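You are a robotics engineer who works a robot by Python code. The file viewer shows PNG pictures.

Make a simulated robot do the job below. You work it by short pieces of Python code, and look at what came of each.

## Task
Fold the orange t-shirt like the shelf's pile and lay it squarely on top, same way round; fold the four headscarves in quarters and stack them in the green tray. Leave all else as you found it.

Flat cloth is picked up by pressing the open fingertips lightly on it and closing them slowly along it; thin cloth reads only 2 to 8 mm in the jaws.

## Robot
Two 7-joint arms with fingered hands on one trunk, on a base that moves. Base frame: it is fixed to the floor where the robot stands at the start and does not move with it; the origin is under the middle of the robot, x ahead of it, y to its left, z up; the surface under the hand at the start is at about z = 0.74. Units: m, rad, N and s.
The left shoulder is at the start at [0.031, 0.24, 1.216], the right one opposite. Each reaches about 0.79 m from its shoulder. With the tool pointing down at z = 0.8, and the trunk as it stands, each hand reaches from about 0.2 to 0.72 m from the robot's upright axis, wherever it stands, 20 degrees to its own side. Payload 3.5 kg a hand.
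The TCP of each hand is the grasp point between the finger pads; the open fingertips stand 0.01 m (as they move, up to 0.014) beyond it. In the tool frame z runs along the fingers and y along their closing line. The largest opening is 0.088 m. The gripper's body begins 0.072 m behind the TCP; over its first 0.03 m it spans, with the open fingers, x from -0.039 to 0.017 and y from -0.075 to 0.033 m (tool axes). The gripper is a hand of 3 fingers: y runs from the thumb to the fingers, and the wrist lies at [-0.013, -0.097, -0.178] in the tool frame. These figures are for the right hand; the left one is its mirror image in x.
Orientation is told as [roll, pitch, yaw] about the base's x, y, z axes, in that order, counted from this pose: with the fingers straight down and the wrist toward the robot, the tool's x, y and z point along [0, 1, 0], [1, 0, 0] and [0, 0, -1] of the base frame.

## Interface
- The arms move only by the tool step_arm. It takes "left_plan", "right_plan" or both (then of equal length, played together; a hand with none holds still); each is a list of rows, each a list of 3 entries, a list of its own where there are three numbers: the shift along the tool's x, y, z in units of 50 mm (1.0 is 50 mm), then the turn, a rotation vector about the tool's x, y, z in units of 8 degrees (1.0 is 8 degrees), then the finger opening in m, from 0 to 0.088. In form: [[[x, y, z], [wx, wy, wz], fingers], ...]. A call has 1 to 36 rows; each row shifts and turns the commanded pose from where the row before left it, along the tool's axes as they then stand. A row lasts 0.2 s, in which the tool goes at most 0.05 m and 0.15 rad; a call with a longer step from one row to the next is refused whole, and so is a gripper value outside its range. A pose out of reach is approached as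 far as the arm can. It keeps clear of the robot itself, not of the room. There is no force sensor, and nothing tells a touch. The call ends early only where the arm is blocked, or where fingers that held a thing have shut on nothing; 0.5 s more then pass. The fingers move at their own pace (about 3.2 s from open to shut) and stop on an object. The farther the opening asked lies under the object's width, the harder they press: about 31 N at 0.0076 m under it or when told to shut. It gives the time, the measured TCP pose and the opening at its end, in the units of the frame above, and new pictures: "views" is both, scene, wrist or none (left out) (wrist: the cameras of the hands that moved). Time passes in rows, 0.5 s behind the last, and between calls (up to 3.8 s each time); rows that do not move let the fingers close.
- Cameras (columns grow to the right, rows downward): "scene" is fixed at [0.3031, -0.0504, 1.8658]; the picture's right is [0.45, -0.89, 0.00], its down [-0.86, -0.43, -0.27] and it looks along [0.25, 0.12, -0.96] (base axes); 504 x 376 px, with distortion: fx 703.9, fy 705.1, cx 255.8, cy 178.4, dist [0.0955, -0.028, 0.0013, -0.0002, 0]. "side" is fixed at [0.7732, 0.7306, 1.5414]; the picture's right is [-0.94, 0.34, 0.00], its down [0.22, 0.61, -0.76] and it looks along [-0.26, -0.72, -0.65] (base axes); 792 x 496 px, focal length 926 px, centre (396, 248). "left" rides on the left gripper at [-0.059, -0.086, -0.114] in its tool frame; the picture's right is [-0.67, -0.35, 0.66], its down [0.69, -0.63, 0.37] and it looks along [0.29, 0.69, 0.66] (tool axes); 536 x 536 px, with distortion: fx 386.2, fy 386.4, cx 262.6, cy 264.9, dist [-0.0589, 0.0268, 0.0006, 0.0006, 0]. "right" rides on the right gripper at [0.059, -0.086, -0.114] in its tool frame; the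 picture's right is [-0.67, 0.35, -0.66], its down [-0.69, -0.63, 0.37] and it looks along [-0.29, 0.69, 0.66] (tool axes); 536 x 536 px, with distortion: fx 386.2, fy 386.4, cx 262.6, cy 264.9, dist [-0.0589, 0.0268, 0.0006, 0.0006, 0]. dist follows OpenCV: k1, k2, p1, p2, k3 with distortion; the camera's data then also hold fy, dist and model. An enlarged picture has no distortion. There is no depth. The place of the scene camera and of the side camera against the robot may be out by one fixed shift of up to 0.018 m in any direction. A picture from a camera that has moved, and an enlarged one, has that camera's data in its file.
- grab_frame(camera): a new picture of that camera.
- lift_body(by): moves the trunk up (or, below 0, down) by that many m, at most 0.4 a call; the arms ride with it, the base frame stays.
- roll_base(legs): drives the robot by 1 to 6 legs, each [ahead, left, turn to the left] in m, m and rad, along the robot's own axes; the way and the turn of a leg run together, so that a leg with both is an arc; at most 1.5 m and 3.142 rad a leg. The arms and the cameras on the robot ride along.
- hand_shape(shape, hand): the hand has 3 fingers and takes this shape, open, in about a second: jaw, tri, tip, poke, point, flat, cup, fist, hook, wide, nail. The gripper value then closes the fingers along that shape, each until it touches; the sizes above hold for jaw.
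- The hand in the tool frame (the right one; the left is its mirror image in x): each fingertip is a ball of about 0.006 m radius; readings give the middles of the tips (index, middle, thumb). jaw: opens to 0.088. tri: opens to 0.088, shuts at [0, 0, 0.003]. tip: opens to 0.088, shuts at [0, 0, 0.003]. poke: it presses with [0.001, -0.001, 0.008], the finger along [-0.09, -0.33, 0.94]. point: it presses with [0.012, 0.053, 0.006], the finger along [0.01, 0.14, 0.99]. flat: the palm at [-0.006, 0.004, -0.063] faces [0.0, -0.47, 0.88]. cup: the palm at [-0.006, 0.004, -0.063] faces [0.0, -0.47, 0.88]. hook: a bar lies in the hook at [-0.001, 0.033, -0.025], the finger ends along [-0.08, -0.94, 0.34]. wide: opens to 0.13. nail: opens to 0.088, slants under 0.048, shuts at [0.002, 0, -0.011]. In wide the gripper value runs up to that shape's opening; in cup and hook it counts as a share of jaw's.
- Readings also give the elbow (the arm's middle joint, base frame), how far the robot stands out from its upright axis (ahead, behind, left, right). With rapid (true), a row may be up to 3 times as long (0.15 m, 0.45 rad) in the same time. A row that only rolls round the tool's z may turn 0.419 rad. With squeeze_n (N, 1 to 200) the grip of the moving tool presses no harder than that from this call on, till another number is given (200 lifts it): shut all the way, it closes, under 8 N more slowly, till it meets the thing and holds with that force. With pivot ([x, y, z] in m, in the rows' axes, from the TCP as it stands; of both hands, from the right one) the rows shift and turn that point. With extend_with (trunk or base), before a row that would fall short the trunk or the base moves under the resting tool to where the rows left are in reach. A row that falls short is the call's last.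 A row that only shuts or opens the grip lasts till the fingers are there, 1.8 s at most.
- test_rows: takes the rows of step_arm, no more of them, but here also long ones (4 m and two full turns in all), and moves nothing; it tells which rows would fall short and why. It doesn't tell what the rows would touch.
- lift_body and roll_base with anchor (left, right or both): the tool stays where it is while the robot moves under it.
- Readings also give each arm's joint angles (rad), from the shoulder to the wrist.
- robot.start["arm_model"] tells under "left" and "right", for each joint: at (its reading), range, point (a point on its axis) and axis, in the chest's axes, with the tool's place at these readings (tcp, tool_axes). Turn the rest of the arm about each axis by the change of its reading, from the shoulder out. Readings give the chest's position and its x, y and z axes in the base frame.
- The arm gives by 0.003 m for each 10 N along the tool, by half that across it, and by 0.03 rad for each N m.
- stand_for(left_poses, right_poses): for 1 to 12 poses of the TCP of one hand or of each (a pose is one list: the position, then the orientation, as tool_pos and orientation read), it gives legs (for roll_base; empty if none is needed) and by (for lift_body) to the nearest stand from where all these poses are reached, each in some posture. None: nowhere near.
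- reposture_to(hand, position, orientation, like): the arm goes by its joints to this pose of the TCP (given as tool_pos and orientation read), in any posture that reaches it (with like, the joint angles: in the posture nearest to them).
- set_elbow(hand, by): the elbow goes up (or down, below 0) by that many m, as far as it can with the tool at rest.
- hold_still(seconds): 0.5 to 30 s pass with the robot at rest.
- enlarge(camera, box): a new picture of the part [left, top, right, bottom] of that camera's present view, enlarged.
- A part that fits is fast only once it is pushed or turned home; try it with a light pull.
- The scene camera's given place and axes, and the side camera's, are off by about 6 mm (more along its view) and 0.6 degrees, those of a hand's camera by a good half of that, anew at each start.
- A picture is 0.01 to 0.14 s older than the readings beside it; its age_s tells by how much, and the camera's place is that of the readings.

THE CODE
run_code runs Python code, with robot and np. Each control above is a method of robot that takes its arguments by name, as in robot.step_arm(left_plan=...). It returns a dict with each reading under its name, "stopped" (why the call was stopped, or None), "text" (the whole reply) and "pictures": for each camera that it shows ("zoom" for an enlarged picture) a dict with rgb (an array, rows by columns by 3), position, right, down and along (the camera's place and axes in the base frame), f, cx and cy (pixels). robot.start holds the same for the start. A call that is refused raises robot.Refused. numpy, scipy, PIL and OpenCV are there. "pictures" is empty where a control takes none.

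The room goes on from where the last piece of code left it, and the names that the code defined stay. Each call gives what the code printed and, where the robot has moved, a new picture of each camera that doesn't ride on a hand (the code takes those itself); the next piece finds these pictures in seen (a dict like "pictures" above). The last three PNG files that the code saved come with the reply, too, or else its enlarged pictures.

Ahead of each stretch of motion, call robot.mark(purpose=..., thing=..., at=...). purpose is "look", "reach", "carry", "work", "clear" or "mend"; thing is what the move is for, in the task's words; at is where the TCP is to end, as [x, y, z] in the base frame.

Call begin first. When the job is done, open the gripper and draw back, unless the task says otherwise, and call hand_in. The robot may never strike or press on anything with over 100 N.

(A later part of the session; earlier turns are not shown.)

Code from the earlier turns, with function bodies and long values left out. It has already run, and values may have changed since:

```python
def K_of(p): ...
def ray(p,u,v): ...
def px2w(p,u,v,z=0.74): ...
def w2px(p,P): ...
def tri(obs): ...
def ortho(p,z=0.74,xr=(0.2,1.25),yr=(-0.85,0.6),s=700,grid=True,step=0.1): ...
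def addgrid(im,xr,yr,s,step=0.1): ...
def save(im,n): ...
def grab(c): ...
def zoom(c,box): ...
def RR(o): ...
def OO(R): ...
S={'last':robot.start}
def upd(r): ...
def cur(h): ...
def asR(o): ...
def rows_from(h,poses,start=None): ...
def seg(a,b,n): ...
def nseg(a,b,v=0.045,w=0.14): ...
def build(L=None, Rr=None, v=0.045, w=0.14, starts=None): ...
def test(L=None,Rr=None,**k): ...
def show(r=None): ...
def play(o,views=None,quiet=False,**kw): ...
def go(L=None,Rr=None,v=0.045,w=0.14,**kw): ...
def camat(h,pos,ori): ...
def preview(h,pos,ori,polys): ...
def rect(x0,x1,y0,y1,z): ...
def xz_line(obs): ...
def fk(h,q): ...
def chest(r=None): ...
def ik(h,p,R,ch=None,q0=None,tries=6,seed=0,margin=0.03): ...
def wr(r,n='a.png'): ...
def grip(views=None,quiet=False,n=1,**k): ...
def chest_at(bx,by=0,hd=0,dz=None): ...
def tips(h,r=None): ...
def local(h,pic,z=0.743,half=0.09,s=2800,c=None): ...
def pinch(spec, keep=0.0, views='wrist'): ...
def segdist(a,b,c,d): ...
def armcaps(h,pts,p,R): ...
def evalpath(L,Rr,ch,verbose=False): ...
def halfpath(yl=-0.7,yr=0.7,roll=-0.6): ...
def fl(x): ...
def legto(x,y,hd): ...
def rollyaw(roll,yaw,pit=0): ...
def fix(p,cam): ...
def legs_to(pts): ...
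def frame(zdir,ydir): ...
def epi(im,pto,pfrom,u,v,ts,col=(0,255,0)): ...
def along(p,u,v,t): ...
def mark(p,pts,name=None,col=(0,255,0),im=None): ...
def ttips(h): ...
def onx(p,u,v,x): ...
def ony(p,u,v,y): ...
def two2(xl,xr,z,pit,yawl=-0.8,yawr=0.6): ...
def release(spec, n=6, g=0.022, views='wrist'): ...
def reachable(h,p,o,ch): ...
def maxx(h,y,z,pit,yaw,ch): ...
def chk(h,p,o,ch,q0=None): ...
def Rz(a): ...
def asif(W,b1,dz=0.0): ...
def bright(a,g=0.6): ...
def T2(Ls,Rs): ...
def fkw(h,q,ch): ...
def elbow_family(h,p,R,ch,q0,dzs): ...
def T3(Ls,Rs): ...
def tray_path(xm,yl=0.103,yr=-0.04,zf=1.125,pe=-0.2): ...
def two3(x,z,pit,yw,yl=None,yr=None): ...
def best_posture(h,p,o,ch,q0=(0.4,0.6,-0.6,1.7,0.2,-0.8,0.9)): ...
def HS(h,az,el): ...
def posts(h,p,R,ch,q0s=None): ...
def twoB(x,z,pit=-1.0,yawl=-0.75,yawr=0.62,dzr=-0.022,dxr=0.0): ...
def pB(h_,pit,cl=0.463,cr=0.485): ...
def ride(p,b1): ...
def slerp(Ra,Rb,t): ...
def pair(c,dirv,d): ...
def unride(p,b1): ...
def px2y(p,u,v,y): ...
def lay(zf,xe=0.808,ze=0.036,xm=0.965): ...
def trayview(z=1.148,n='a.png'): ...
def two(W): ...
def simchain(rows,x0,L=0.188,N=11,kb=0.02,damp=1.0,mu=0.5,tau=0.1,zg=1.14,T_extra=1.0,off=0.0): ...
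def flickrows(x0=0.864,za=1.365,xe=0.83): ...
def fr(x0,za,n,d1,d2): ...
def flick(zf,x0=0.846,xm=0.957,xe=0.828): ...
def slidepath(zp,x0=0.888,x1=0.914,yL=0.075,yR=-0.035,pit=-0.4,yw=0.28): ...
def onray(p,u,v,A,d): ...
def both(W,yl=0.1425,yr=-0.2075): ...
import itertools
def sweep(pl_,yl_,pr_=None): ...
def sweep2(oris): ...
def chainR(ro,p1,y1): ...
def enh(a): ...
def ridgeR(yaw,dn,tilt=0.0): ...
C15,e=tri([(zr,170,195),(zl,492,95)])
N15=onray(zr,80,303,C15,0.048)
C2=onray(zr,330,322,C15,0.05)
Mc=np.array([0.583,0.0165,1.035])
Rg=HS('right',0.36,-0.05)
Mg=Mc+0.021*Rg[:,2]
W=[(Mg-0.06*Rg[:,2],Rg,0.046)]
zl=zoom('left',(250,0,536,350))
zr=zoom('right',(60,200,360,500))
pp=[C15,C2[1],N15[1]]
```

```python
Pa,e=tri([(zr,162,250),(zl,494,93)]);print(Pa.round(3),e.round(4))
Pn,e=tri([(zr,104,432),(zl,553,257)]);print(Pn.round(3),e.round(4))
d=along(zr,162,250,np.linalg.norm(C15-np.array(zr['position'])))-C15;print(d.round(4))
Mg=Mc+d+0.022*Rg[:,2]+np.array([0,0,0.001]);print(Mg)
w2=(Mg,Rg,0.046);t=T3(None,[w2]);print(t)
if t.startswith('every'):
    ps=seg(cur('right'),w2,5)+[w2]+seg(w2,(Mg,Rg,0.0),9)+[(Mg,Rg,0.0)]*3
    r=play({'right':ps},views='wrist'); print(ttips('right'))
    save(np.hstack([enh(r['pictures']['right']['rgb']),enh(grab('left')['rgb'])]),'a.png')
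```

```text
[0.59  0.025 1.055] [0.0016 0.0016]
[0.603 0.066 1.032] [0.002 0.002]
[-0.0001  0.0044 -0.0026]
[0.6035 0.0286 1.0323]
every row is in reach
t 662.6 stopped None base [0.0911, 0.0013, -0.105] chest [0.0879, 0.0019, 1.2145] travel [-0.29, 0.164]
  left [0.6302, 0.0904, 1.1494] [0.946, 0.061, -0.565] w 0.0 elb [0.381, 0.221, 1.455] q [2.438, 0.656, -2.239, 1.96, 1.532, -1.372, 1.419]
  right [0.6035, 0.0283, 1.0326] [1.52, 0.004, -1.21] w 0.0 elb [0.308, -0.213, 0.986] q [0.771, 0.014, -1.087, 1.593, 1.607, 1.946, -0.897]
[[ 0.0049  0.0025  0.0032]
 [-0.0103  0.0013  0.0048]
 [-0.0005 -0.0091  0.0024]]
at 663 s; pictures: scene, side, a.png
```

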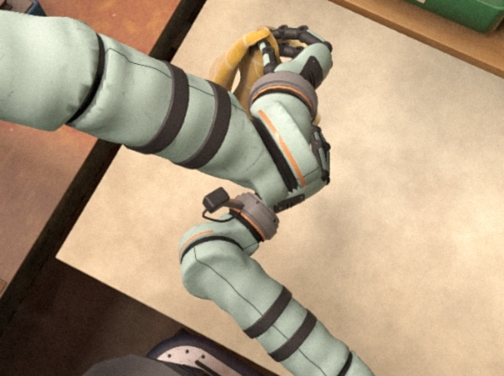

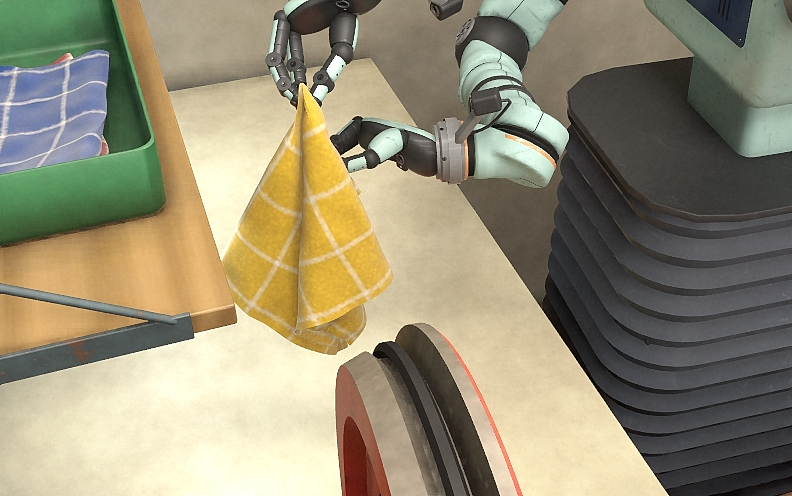

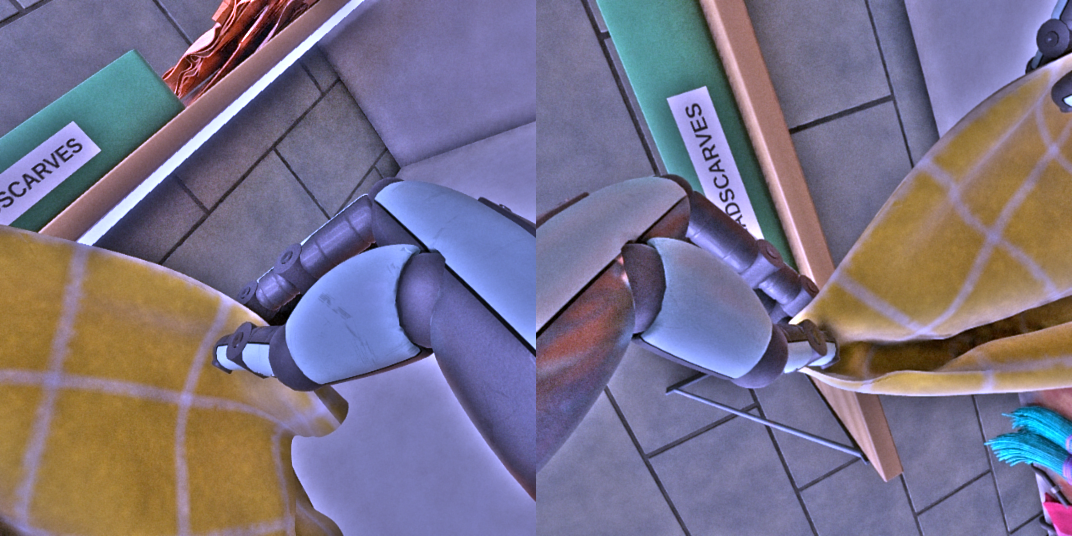

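```python
pl0,Rl0,_=cur('left');pr0,Rr0,_=cur('right')
c0=(pl0+pr0)/2;u0=(pl0-pr0);d0=np.linalg.norm(u0);u0/=d0;print(d0)
c1=np.array([0.635,0.01,1.13]);u1=np.array([0,1.0,0]);d1=0.143
Rl1=asR((0,-0.75,-0.45));Rr1=asR((0,-0.75,0.55))
best=None
for kl,kr,ku in itertools.product((1,1.5,2.2),(1,1.5),(1,2)):
    Lw=[];Rw=[]
    for t in (0.2,0.4,0.6,0.8,1.0):
        u=u0*(1-t)+u1*t; u[2]=u0[2]*(1-t**ku) if ku>1 else u[2]
        a,b=pair(c0+(c1-c0)*t,u,d0+(d1-d0)*t)
        Lw.append((a,slerp(Rl0,Rl1,min(1,kl*t)),0));Rw.append((b,slerp(Rr0,Rr1,min(1,kr*t)),0))
    ev=evalpath(Lw,Rw,chest());m=min(e[2] for e in ev);er=max(max(e[0],e[1]) for e in ev)
    print(kl,kr,ku,m,er)
    if er<0.002 and (best is None or m>best[0]): best=(m,Lw,Rw)
m,Lw,Rw=best; print(m,T3(Lw,Rw)); _=evalpath(Lw,Rw,chest(),True)
```

```text
0.13495013894027677
1 1 1 0.037 0.0
1 1 2 0.044 0.0
1 1.5 1 0.044 0.0
1 1.5 2 0.051 0.0
1.5 1 1 0.039 0.0
1.5 1 2 0.045 0.0
1.5 1.5 1 0.047 0.0
1.5 1.5 2 0.053 0.0
2.2 1 1 0.041 0.0
2.2 1 2 0.047 0.0
2.2 1.5 1 0.049 0.0
2.2 1.5 2 0.055 0.0
0.055 every row is in reach
(np.float64(0.0), np.float64(0.0), np.float64(0.055)) [0.38 0.32 1.44] [ 0.33 -0.29  1.01] [ 2.36  0.98 -2.19  2.16  1.04 -1.16  1.77] [ 0.85  0.29 -1.16  1.79  1.85  1.67 -1.14]
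(np.float64(0.0), np.float64(0.0), np.float64(0.081)) [0.37 0.4  1.37] [ 0.35 -0.36  1.07] [ 2.08  1.26 -2.04  2.27  0.42 -1.04  2.19] [ 1.01  0.57 -1.23  1.94  2.2   1.36 -1.36]
(np.float64(0.0), np.float64(0.0), np.float64(0.09)) [0.37 0.42 1.35] [ 0.37 -0.4   1.17] [ 1.95  1.31 -1.97  2.27  0.22 -1.02  2.34] [ 1.27  0.81 -1.35  2.01  2.64  1.01 -1.61]
(np.float64(0.0), np.float64(0.0), np.float64(0.091)) [0.38 0.42 1.35] [ 0.37 -0.42  1.24] [ 1.93  1.29 -1.97  2.27  0.19 -1.03  2.36] [ 1.48  0.93 -1.49  2.02  2.83  0.85 -1.61]
(np.float64(0.0), np.float64(0.0), np.float64(0.093)) [0.39 0.41 1.34] [ 0.36 -0.41  1.3 ] [ 1.88  1.26 -1.97  2.25  0.17 -1.07  2.39] [ 1.72  0.99 -1.69  2.02  2.83  0.79 -1.38]
at 663 s; pictures: scene, side
```

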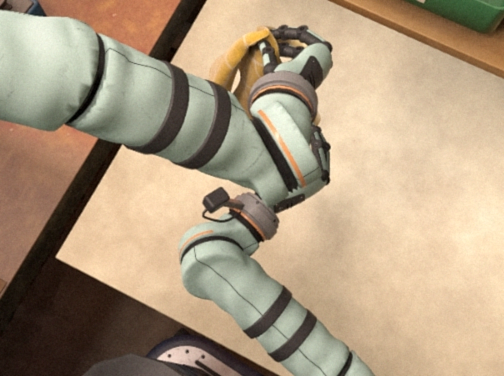

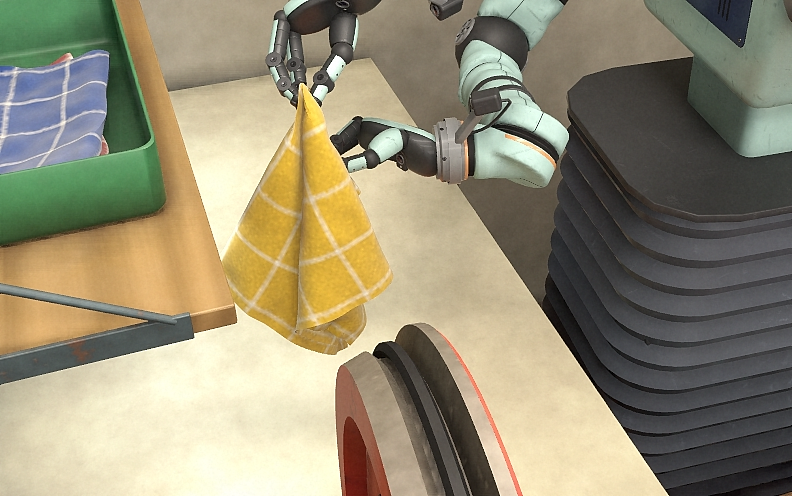

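```python
B2=(0.143,0.036,0.0); yl,yr=0.112,-0.031; zf=1.146
eL=unride((0.70,yl,1.42),B2);eR=unride((0.70,yr,1.42),B2)
def tail():
    return two([(0.82,zf+0.27,-1.15,0.3,0.04),(0.95,zf+0.225,-1.15,0.2,0.04),(0.962,zf+0.205,-1.15,0.2,0.02),(0.915,zf+0.152,-0.98,0.25,0.025),(0.865,zf+0.10,-0.72,0.3,0.025),(0.803,zf+0.03,-0.18,0.45,0.02)])
def simR(W,chs):
    q=np.array(S['last']['right_joint angles']);Q=[];E=0;st=cur('right')
    for w in build(None,W,w=0.12)['right']:
        e,q,P=ik('right',w[0],w[1],chest(),q,tries=1);Q.append(q);E=max(E,e)
    return np.array(Q),E
for ym,pm in ((0.48,-0.95),(0.9,-0.95),(1.1,-0.8),(1.1,-1.1),(1.2,-0.6)):
    Lu=[((0.632,0.06,1.27),(0,-0.95,-0.47),0),((0.64,0.04,1.37),(0,-1.08,-0.47),0),(eL,(0,-1.12,-0.47),0)]
    Ru=[((0.628,-0.083,1.27),(0,pm,ym),0),((0.63,-0.103,1.37),(0,-1.08,(ym+0.32)/2),0),(eR,(0,-1.12,0.32),0)]
    Lt,Rt=tail(); WL=Lw+Lu+asif(Lt,B2); WR=Rw+Ru+asif(Rt,B2)
    Q,E=simR(WR,None); print(ym,pm,'|',T3(Lw+Lu,Rw+Ru)[:100],'|',T3(WL,WR)[:260],round(E,3),np.abs(np.diff(Q,axis=0)).max().round(2),Q[-1].round(2))
```

```text
0.48 -0.95 | every row is in reach | every row is in reach 0.005 0.43 [ 2.3   0.61 -2.43  1.21  2.83 -0.42  0.04]
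0.9 -0.95 | every row is in reach | every row is in reach 0.005 0.43 [ 2.3   0.61 -2.43  1.21  2.83 -0.42  0.04]
1.1 -0.8 | every row is in reach | every row is in reach 0.005 0.43 [ 2.3   0.61 -2.43  1.21  2.83 -0.42  0.04]
1.1 -1.1 | every row is in reach | every row is in reach 0.005 0.43 [ 2.3   0.61 -2.43  1.21  2.83 -0.42  0.04]
1.2 -0.6 | every row is in reach | every row is in reach 0.005 0.43 [ 2.3   0.61 -2.43  1.21  2.83 -0.42  0.04]
at 663 s; pictures: scene, side
```

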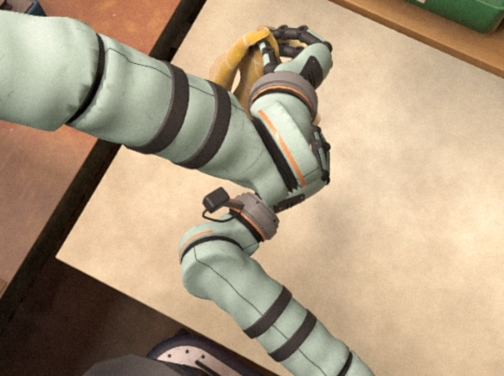

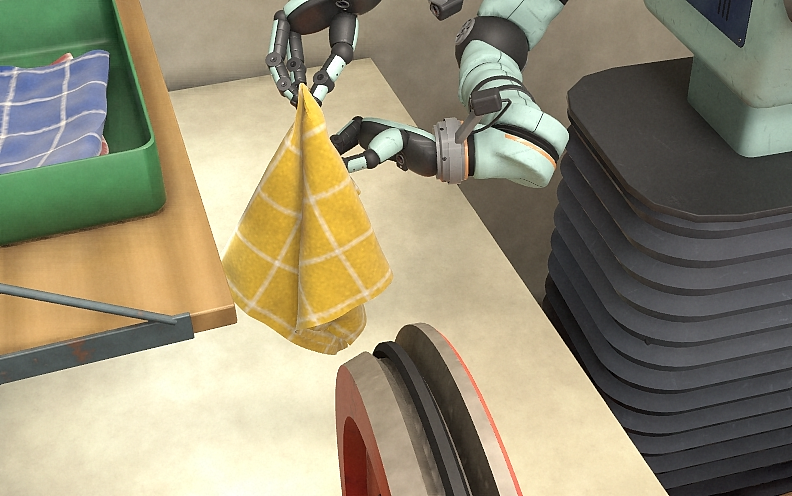

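```python
robot.mark(purpose='work',thing='yellow headscarf (second fold)',at=[0.635,0.081,1.13])
r=go(Lw,Rw,v=0.025,w=0.11,views='wrist')
save(np.hstack([enh(r['pictures']['left']['rgb']),enh(r['pictures']['right']['rgb'])]),'a.png')
zd=zoom('side',(180,0,380,300)); save(zd['rgb'],'b.png'); zs=zoom('scene',(250,20,450,190)); save(zs['rgb'],'c.png')
```

```text
t 666.9 stopped None base [0.0911, 0.0013, -0.105] chest [0.088, 0.0019, 1.2158] travel [-0.29, 0.164]
  left [0.6347, 0.08, 1.131] [-0.002, -0.752, -0.452] w 0.0 elb [0.384, 0.417, 1.331] q [1.838, 1.269, -1.913, 2.262, 0.178, -1.07, 2.354]
  right [0.6344, -0.0596, 1.1303] [-0.002, -0.752, 0.555] w 0.0 elb [0.358, -0.417, 1.291] q [1.682, 0.993, -1.642, 2.025, 2.857, 0.791, -1.44]
at 669 s; pictures: scene, side, a.png, b.png, c.png
```

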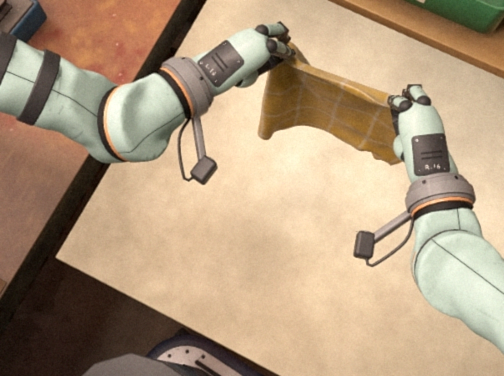

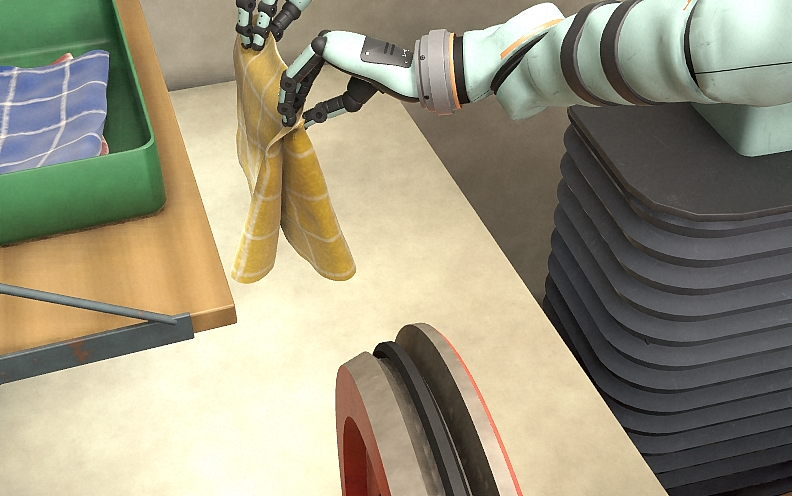

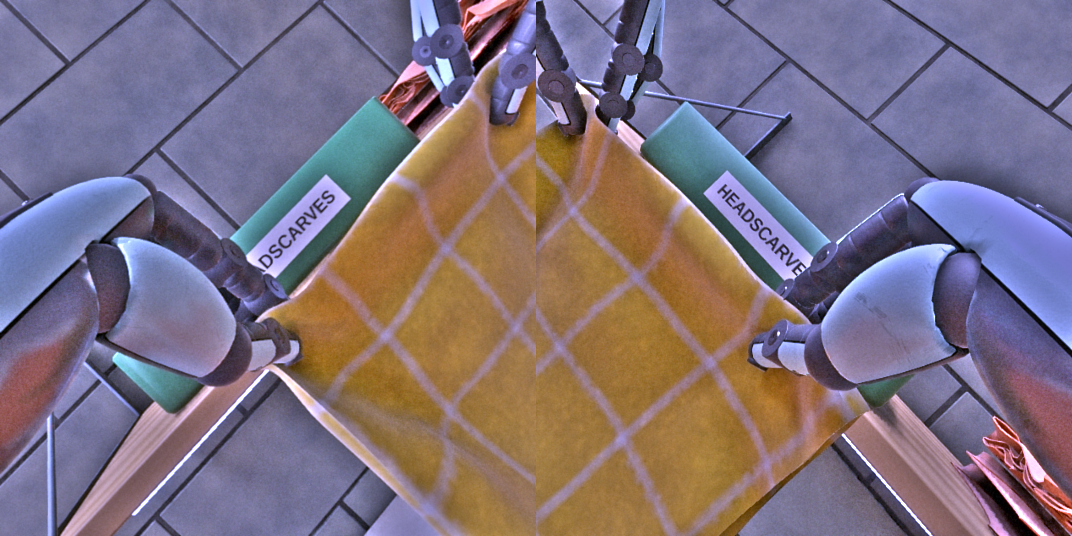

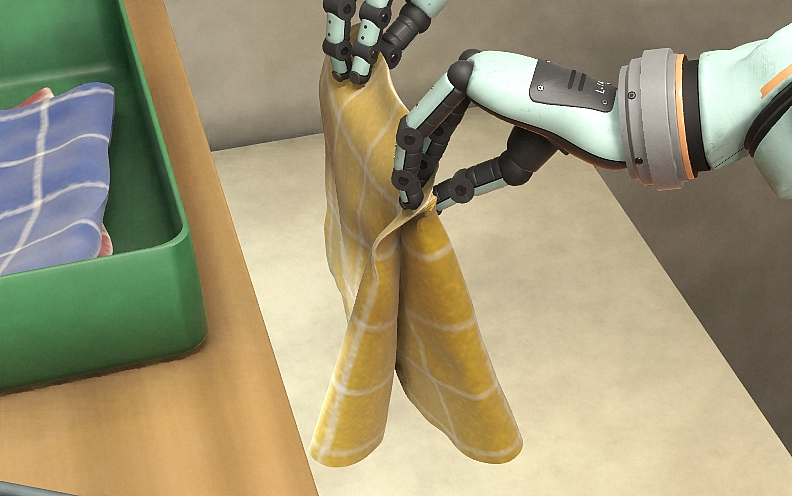

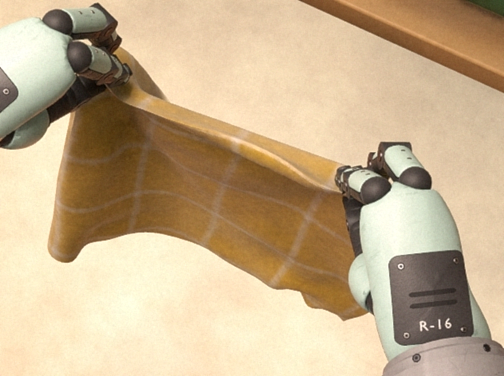

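```python
zr=zoom('right',(170,330,376,536)); save(enh(zr['rgb']),'a.png')
zd=zoom('side',(215,20,315,220)); save(bright(zd['rgb'],0.8),'b.png')
sd=fix(grab('side'),'side')
for uv in ((252,282),(338,279)):
    for y in (0.09,0.11): print(uv,px2y(sd,uv[0]+6,uv[1]+3,y).round(3))
for pL,yL in ((-1.12,-0.47),(-1.35,-0.35),(-1.35,-0.25)):
    Lu=[((0.632,0.062,1.27),(0,(pL-0.75)/2,-0.42),0),((0.64,0.04,1.37),(0,pL+0.05,yL),0),(eL,(0,pL,yL),0)]
    Ru=[((0.628,-0.083,1.27),(0,-0.95,0.52),0),((0.63,-0.105,1.37),(0,-1.08,0.42),0),(eR,(0,-1.12,0.32),0)]
    print(pL,yL,T3(Lu,Ru)[:150],evalpath(Lu,Ru,chest()))
```

```text
(252, 282) [0.688 0.09  0.964]
(252, 282) [0.691 0.11  0.982]
(338, 279) [0.606 0.09  0.942]
(338, 279) [0.611 0.11  0.961]
-1.12 -0.47 every row is in reach [(np.float64(0.0), np.float64(0.0), np.float64(0.095)), (np.float64(0.0), np.float64(0.0), np.float64(0.095)), (np.float64(0.0), np.float64(0.0), np.float64(0.091))]
-1.35 -0.35 every row is in reach [(np.float64(0.0), np.float64(0.0), np.float64(0.095)), (np.float64(0.0), np.float64(0.0), np.float64(0.093)), (np.float64(0.0), np.float64(0.0), np.float64(0.075))]
-1.35 -0.25 every row is in reach [(np.float64(0.0), np.float64(0.0), np.float64(0.095)), (np.float64(0.0), np.float64(0.0), np.float64(0.079)), (np.float64(0.0), np.float64(0.0), np.float64(0.063))]
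at 669 s; pictures: scene, side, a.png, b.png
```

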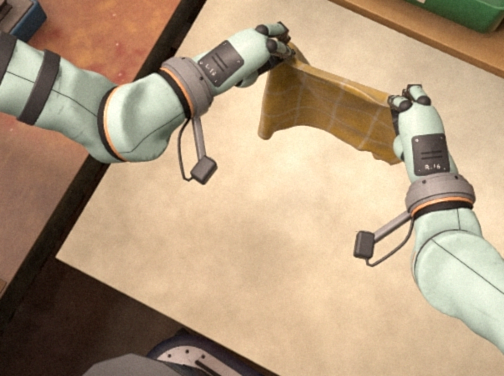

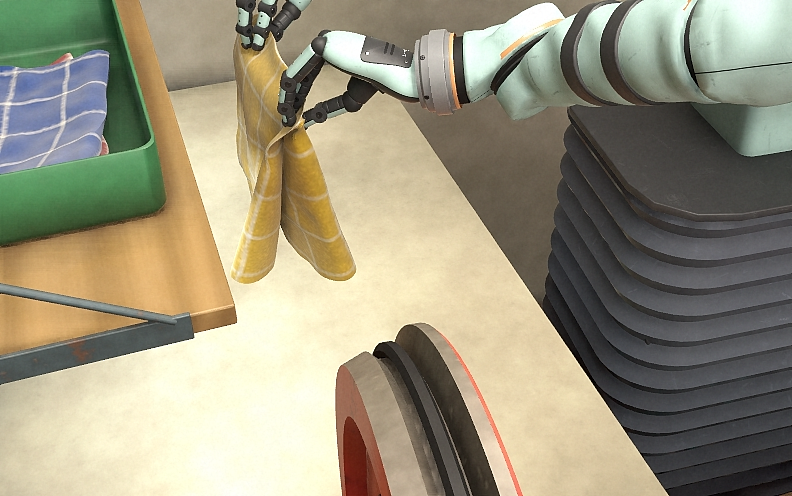

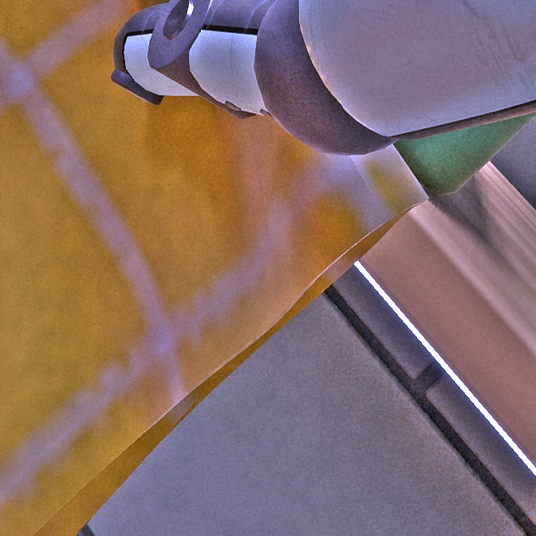

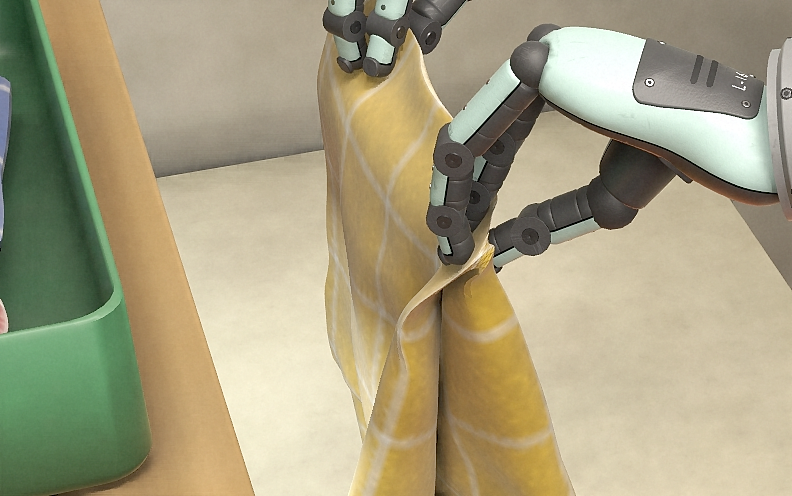

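```python
yl,yr=0.112,-0.033
eL=unride((0.695,yl,1.42),B2);eR=unride((0.695,yr,1.42),B2)
Lu=[((0.618,0.062,1.27),(0,-0.95,-0.44),0),((0.622,0.04,1.385),(0,-1.22,-0.38),0),(eL,(0,-1.33,-0.35),0)]
Ru=[((0.615,-0.083,1.27),(0,-0.95,0.52),0),((0.613,-0.105,1.385),(0,-1.1,0.42),0),(eR,(0,-1.15,0.3),0)]
t=T3(Lu,Ru);print(t)
if t.startswith('every'):
    robot.mark(purpose='carry',thing='yellow headscarf to the green tray',at=[0.803,yl,1.176])
    r=go(Lu,Ru,v=0.035,quiet=True)
    if not r['stopped']:
        r=upd(robot.roll_base(legs=[legto(*B2)])); show(r)
```

```text
every row is in reach
t 673.4 stopped None base [0.1442, 0.0362, 0.004] chest [0.1433, 0.0393, 1.2147] travel [-0.29, 0.164]
  left [0.6987, 0.1159, 1.4157] [0.005, -1.33, -0.25] w 0.0 elb [0.386, 0.4311, 1.407] q [2.182, 1.155, -1.679, 2.073, 0.36, -1.337, 2.386]
  right [0.6993, -0.0276, 1.4168] [-0.004, -1.14, 0.412] w 0.0 elb [0.309, -0.305, 1.502] q [2.786, 1.025, -2.416, 1.998, 2.868, 0.873, -0.766]
at 674 s; pictures: scene, side
```

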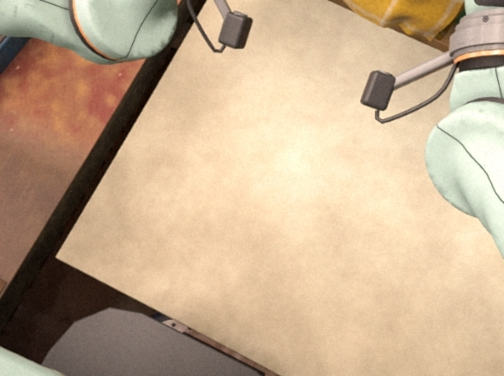

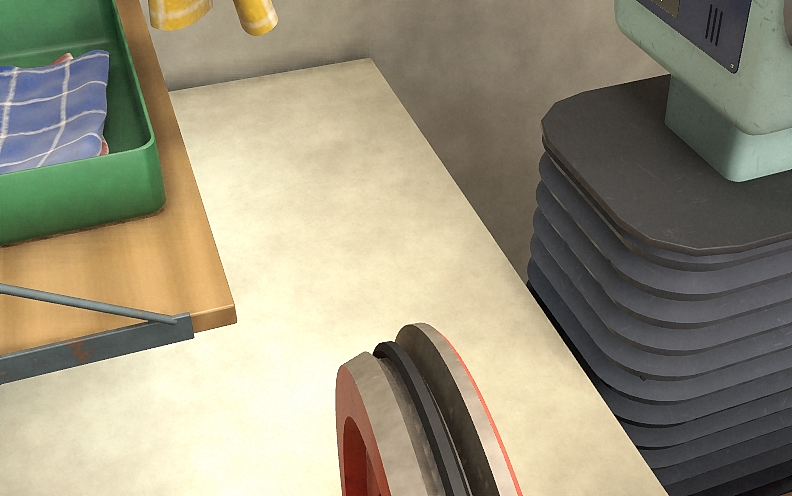

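```python
zd=zoom('side',(60,0,280,138)); save(zd['rgb'],'a.png'); Zd=fix(zd,'side'); show()
```

```text
t 673.4 stopped None base [0.1442, 0.0362, 0.004] chest [0.1433, 0.0393, 1.2147] travel [-0.29, 0.164]
  left [0.6987, 0.1159, 1.4157] [0.005, -1.33, -0.25] w 0.0 elb [0.386, 0.4311, 1.407] q [2.182, 1.155, -1.679, 2.073, 0.36, -1.337, 2.386]
  right [0.6993, -0.0276, 1.4168] [-0.004, -1.14, 0.412] w 0.0 elb [0.309, -0.305, 1.502] q [2.786, 1.025, -2.416, 1.998, 2.868, 0.873, -0.766]
at 678 s; pictures: a.png
```

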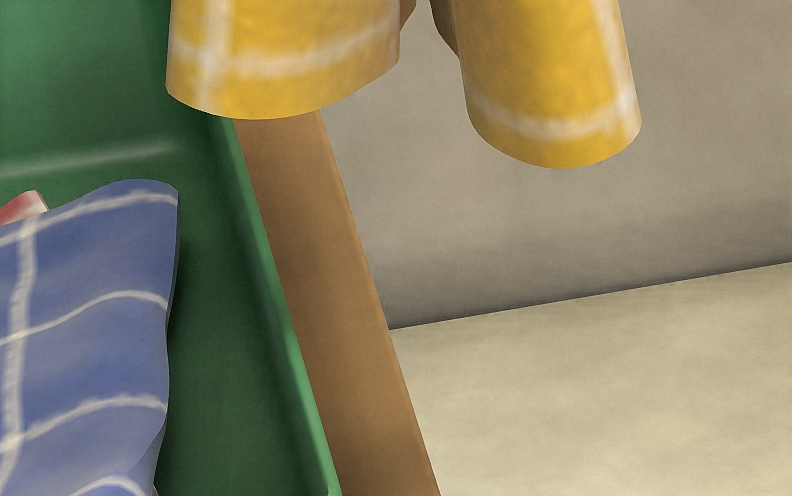

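```python
for uv in ((250,118),(560,168)):
    for y in (0.11,0.13): print(uv,px2y(Zd,uv[0]+6*3.6,uv[1]+3*3.6,y).round(3))
zs=zoom('scene',(310,0,470,80)); save(zs['rgb'],'a.png'); sc=fix(grab('scene'),'scene')
for uv in ((345,2),(385,28),(420,40),(448,47)): print(uv,px2w(sc,uv[0]-9,uv[1]-2,1.225).round(3))
pl=grab('left');pr=grab('right');save(np.hstack([enh(pl['rgb']),enh(pr['rgb'])]),'b.png')
```

```text
(250, 118) [0.753 0.11  1.237]
(250, 118) [0.754 0.13  1.247]
(560, 168) [0.695 0.11  1.216]
(560, 168) [0.698 0.13  1.226]
(345, 2) [0.67  0.036 1.225]
(385, 28) [ 0.662 -0.012  1.225]
(420, 40) [ 0.665 -0.048  1.225]
(448, 47) [ 0.67  -0.076  1.225]
at 678 s; pictures: a.png, b.png
```

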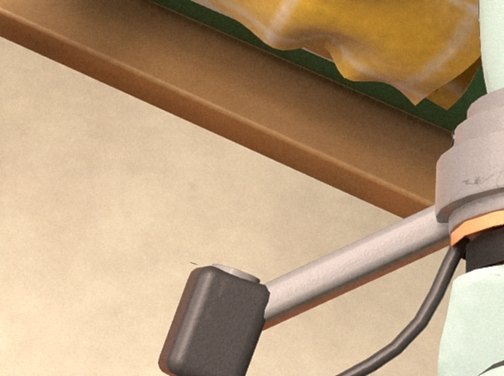

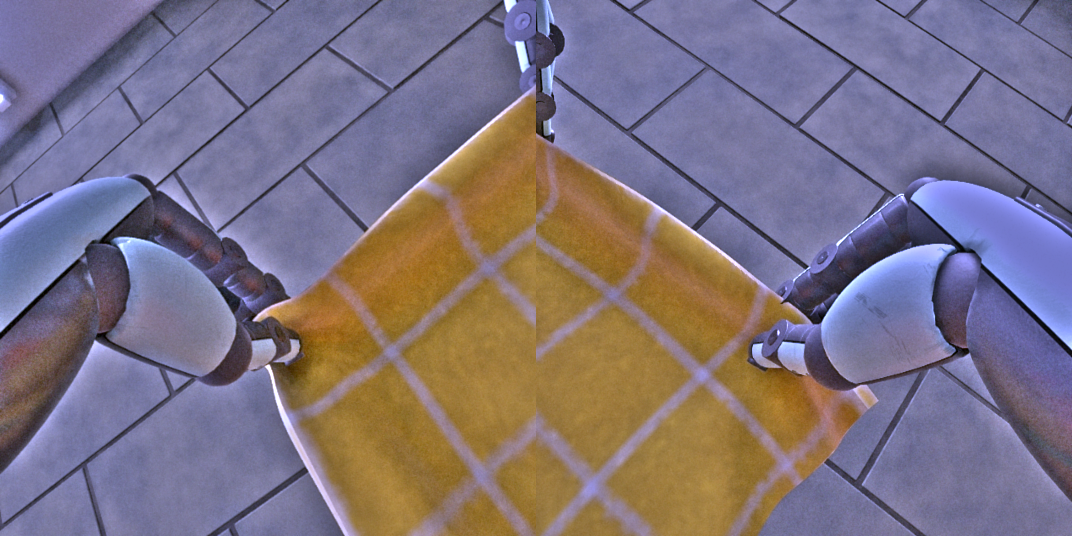

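```python
Zs=fix(zs,'scene')
print('shelf top edge',px2w(Zs,200-28,118-6,1.121).round(3),px2w(Zs,400-28,203-6,1.121).round(3),' tray foot',px2w(Zs,300-28,72-6,1.123).round(3))
for z in (1.21,1.225,1.24):
    print(z,[px2w(Zs,u-28,v-6,z).round(3).tolist() for u,v in ((170,2),(285,50),(355,80),(415,104),(447,109),(476,72))])
p,R,_=cur('right'); cam=p+R@np.array([0.059,-0.086,-0.114]); print(cam,w2px(Zs,cam))
p,R,_=cur('left'); cam=p+R@np.array([-0.059,-0.086,-0.114]); print(cam,w2px(sc,cam))
```

```text
shelf top edge [0.725 0.013 1.121] [ 0.727 -0.067  1.121]  tray foot [ 0.758 -0.012  1.123]
1.21 [[0.709, 0.031, 1.21], [0.71, -0.01, 1.21], [0.71, -0.035, 1.21], [0.711, -0.056, 1.21], [0.714, -0.066, 1.21], [0.731, -0.069, 1.21]]
1.225 [[0.7, 0.029, 1.225], [0.701, -0.011, 1.225], [0.701, -0.036, 1.225], [0.702, -0.056, 1.225], [0.705, -0.066, 1.225], [0.721, -0.069, 1.225]]
1.24 [[0.691, 0.027, 1.24], [0.691, -0.012, 1.24], [0.692, -0.036, 1.24], [0.692, -0.056, 1.24], [0.695, -0.066, 1.24], [0.711, -0.069, 1.24]]
[ 0.5479 -0.0289  1.3862] [[188.7553 232.0589]]
[0.5571 0.0906 1.3593] [[233.3355  -1.6006]]
at 678 s; pictures: none, as the robot has not moved
```

```python
yl,yr=0.102,-0.043
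def two2(W):
    return [((x,yl,z+dz),(0,pL,-yw),0,v) for x,z,dz,pL,pR,yw,v in W],[((x,yr,z),(0,pR,yw+0.03),0,v) for x,z,dz,pL,pR,yw,v in W]
for xm,pL in ((0.962,-1.3),(0.96,-1.3),(0.962,-1.22),(0.958,-1.3)):
    A=[(0.82,1.41,0.004,-1.33,-1.15,0.27,0.035),(0.92,1.385,0.008,-1.33,-1.15,0.2,0.03),(xm,1.358,0.008,pL,-1.15,0.2,0.012)]
    Bk=[(0.942,1.334,0.008,-1.2,-1.10,0.21,0.033),(0.913,1.302,0.008,-1.03,-0.98,0.25,0.025),(0.863,1.249,0.006,-0.74,-0.72,0.3,0.025),(0.825,1.207,0.004,-0.36,-0.36,0.4,0.02),(0.80,1.18,0.002,-0.17,-0.17,0.45,0.012)]
    print(xm,pL,T3(*two2(A))[:250],'|',T3(*two2(A+Bk))[:250])
```

```text
0.962 -1.3 every row is in reach | every row is in reach
0.96 -1.3 every row is in reach | every row is in reach
0.962 -1.22 every row is in reach | every row is in reach
0.958 -1.3 every row is in reach | every row is in reach
at 678 s; pictures: scene, side
```

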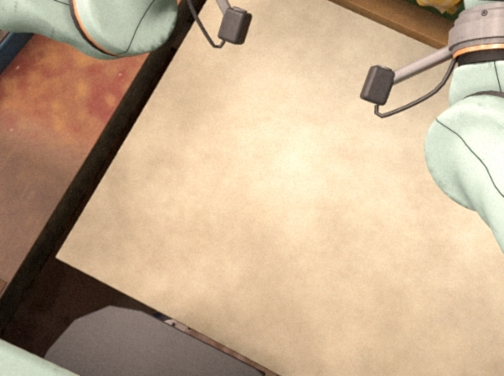

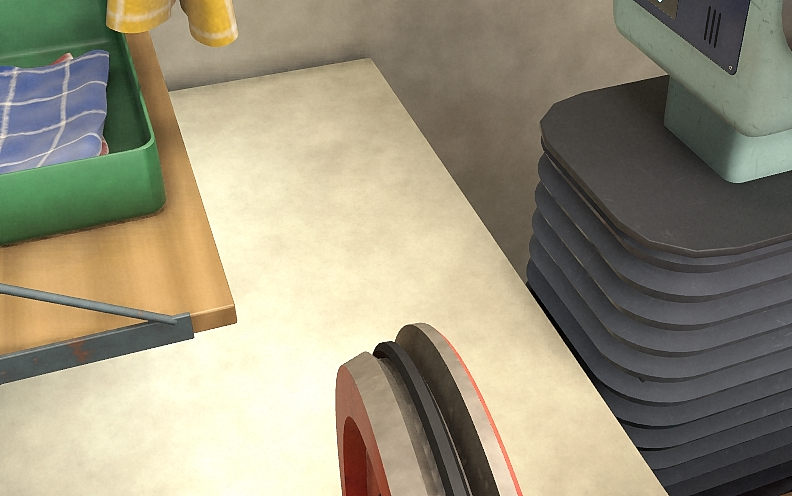

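```python
xm,pL=0.963,-1.28
A=[(0.82,1.41,0.004,-1.33,-1.15,0.27,0.035),(0.92,1.39,0.008,-1.33,-1.15,0.2,0.025),(xm,1.36,0.008,pL,-1.15,0.2,0.01)]
t=T3(*two2(A+Bk));print(t)
if not t.startswith('every'):
    A[-1]=(0.961,1.358,0.008,pL,-1.15,0.2,0.01); t=T3(*two2(A+Bk));print(t)
if t.startswith('every'):
    r=go(*two2(A),w=0.12)
```

```text
every row is in reach
t 681.2 stopped None base [0.1438, 0.0359, 0.004] chest [0.1395, 0.0353, 1.2155] travel [-0.29, 0.164]
  left [0.96, 0.0958, 1.3713] [0.0, -1.281, -0.204] w 0.0 elb [0.487, 0.213, 1.289] q [1.868, 0.286, -1.628, 0.243, -0.654, -0.314, 2.758]
  right [0.9587, -0.0475, 1.3646] [0.012, -1.152, 0.218] w 0.0 elb [0.48, -0.171, 1.34] q [2.054, 0.407, -2.388, 0.518, 2.78, 0.326, -0.232]
at 681 s; pictures: scene, side
```

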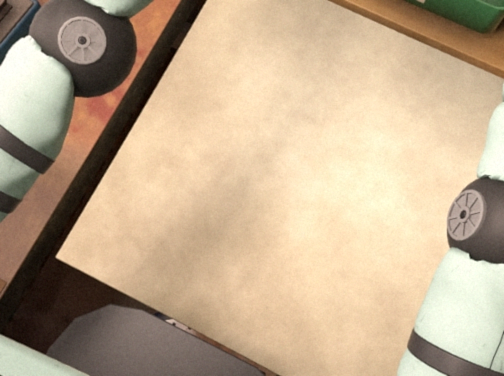

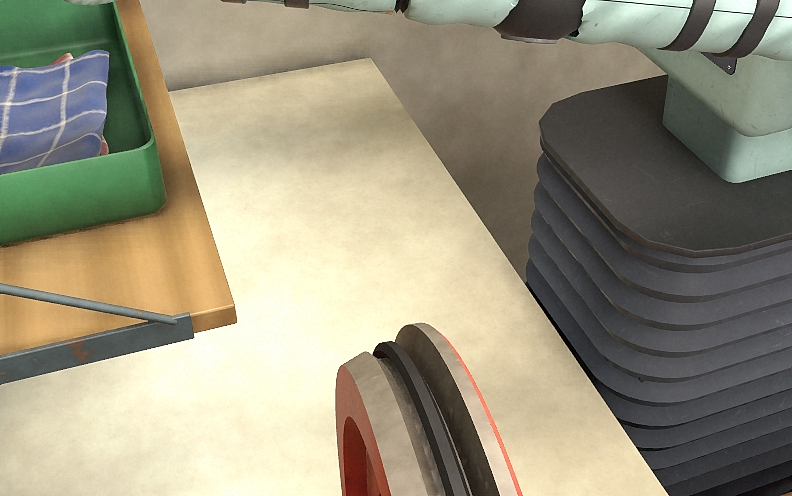

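```python
r=upd(robot.hold_still(seconds=2.0)); show(r)
Lt,Rt=two2(Bk); t=T3(Lt,Rt); print(t)
if t.startswith('every'):
    robot.mark(purpose='carry',thing='yellow headscarf onto the blue one in the tray',at=[0.80,yl,1.182])
    r=go(Lt,Rt,w=0.12)
    pl,pr=trayview(1.152)
    z1=zoom('left',(200,20,470,290)); z2=zoom('right',(80,40,350,310))
    save(np.hstack([z1['rgb'],z2['rgb']]),'b.png')
    zd=zoom('side',(0,0,200,200)); save(zd['rgb'],'c.png')
```

```text
t 684.5 stopped None base [0.1439, 0.0359, 0.004] chest [0.1401, 0.0352, 1.2155] travel [-0.291, 0.164]
  left [0.9607, 0.0955, 1.3706] [0.0, -1.281, -0.202] w 0.0 elb [0.487, 0.213, 1.288] q [1.868, 0.284, -1.628, 0.241, -0.654, -0.314, 2.758]
  right [0.9596, -0.0476, 1.3642] [0.012, -1.152, 0.218] w 0.0 elb [0.48, -0.17, 1.339] q [2.053, 0.407, -2.388, 0.515, 2.78, 0.325, -0.232]
every row is in reach
t 688.0 stopped None base [0.1439, 0.0359, 0.004] chest [0.1392, 0.0355, 1.2155] travel [-0.291, 0.164]
  left [0.7972, 0.1013, 1.1835] [-0.002, -0.175, -0.445] w 0.0 elb [0.451, 0.329, 1.386] q [2.119, 0.749, -1.97, 1.236, 2.108, -0.668, 0.613]
  right [0.798, -0.0409, 1.18] [0.0, -0.18, 0.482] w 0.0 elb [0.437, -0.231, 1.419] q [2.285, 0.679, -2.347, 1.253, 2.635, -0.44, 0.171]
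at 688 s; pictures: scene, side, a.png, b.png, c.png
```

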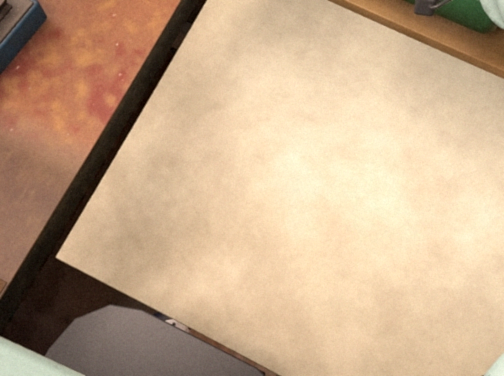

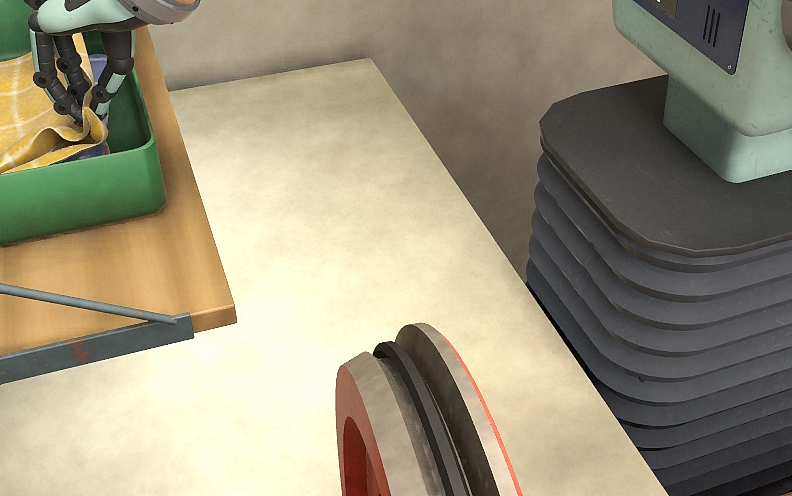

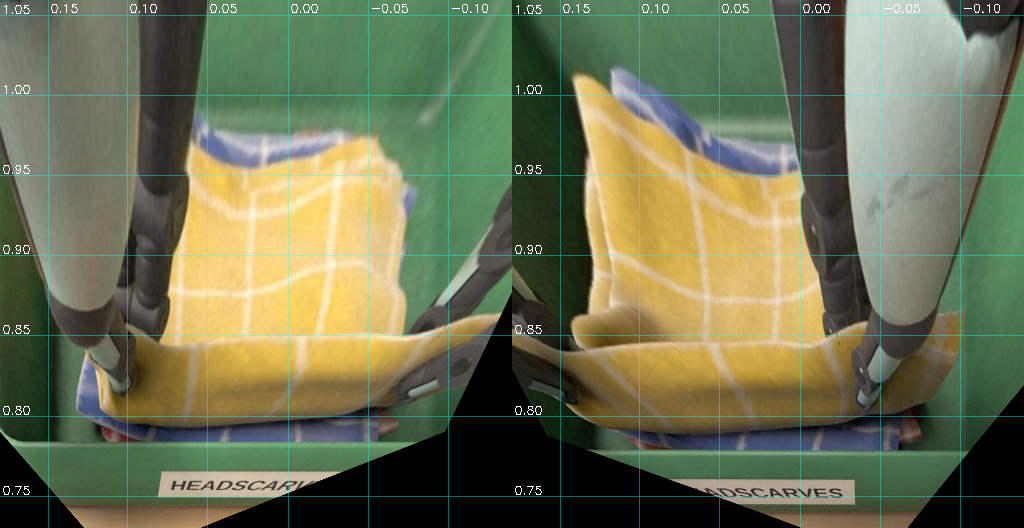

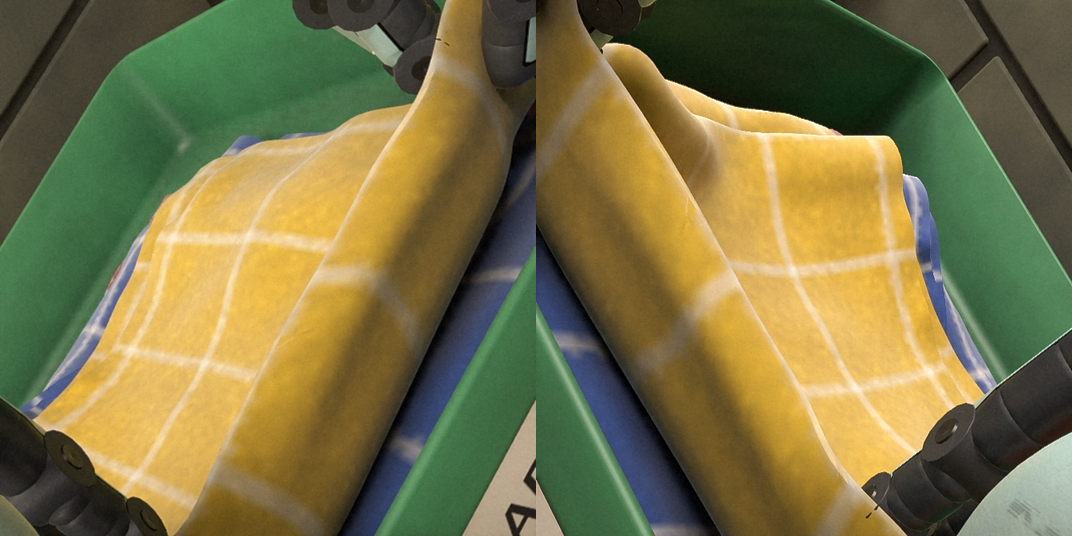

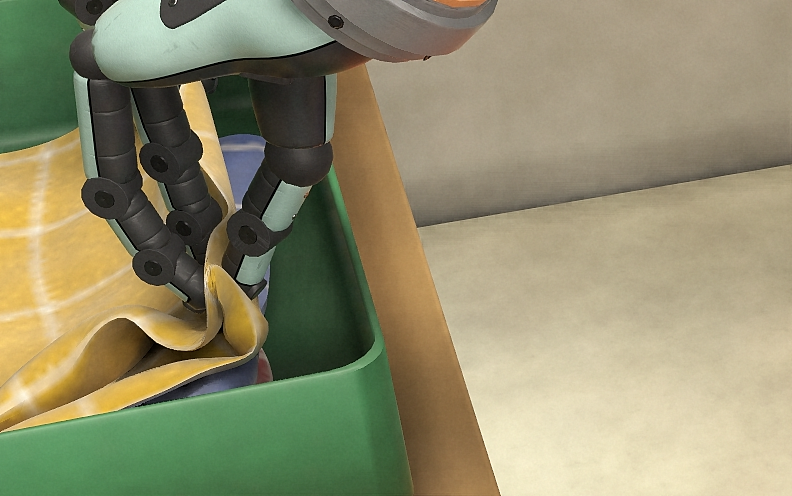

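```python
robot.mark(purpose='clear',thing='yellow headscarf',at=[0.78,0.13,1.27])
spec={'left':((-0.003,0,0.006),[((-0.008,0,0.03),None,0.022,2),((-0.018,0.015,0.06),(0,-0.1,-0.45),0.022,2),((-0.03,0.035,0.088),(0,-0.05,-0.45),0.022,2)]),
      'right':((-0.003,0,0.006),[((-0.008,0,0.03),None,0.022,2),((-0.018,-0.02,0.06),(0,-0.1,0.47),0.022,2),((-0.03,-0.045,0.09),(0,-0.05,0.47),0.022,2)])}
r=release(spec,n=6,g=0.02)
```

```text
t 691.5 stopped None base [0.1439, 0.0359, 0.004] chest [0.1388, 0.0352, 1.2156] travel [-0.291, 0.164]
  left [0.7675, 0.1387, 1.2715] [0.009, -0.047, -0.452] w 0.023 elb [0.429, 0.343, 1.414] q [2.21, 0.826, -1.854, 1.121, 2.403, -1.105, 0.513]
  right [0.7684, -0.0871, 1.2697] [-0.002, -0.044, 0.468] w 0.0233 elb [0.424, -0.281, 1.42] q [2.241, 0.871, -1.946, 1.141, 2.491, -1.061, 0.417]
at 692 s; pictures: scene, side
```

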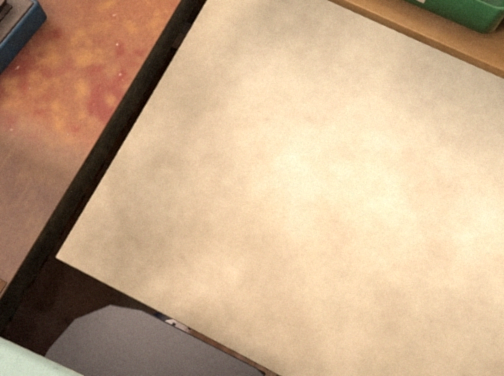

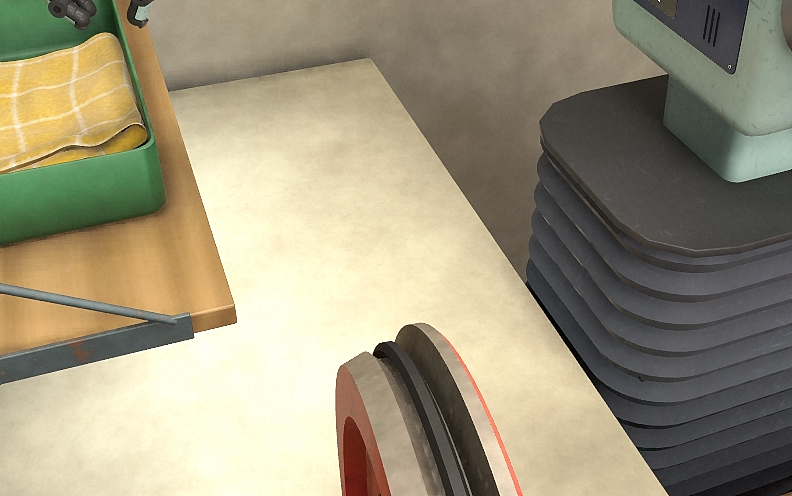

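```python
pl,pr=trayview(1.155)
save(np.hstack([pl['rgb'],pr['rgb']]),'b.png')
zd=zoom('side',(0,0,200,200)); save(zd['rgb'],'c.png')
```

```text
at 692 s; pictures: a.png, b.png, c.png
```

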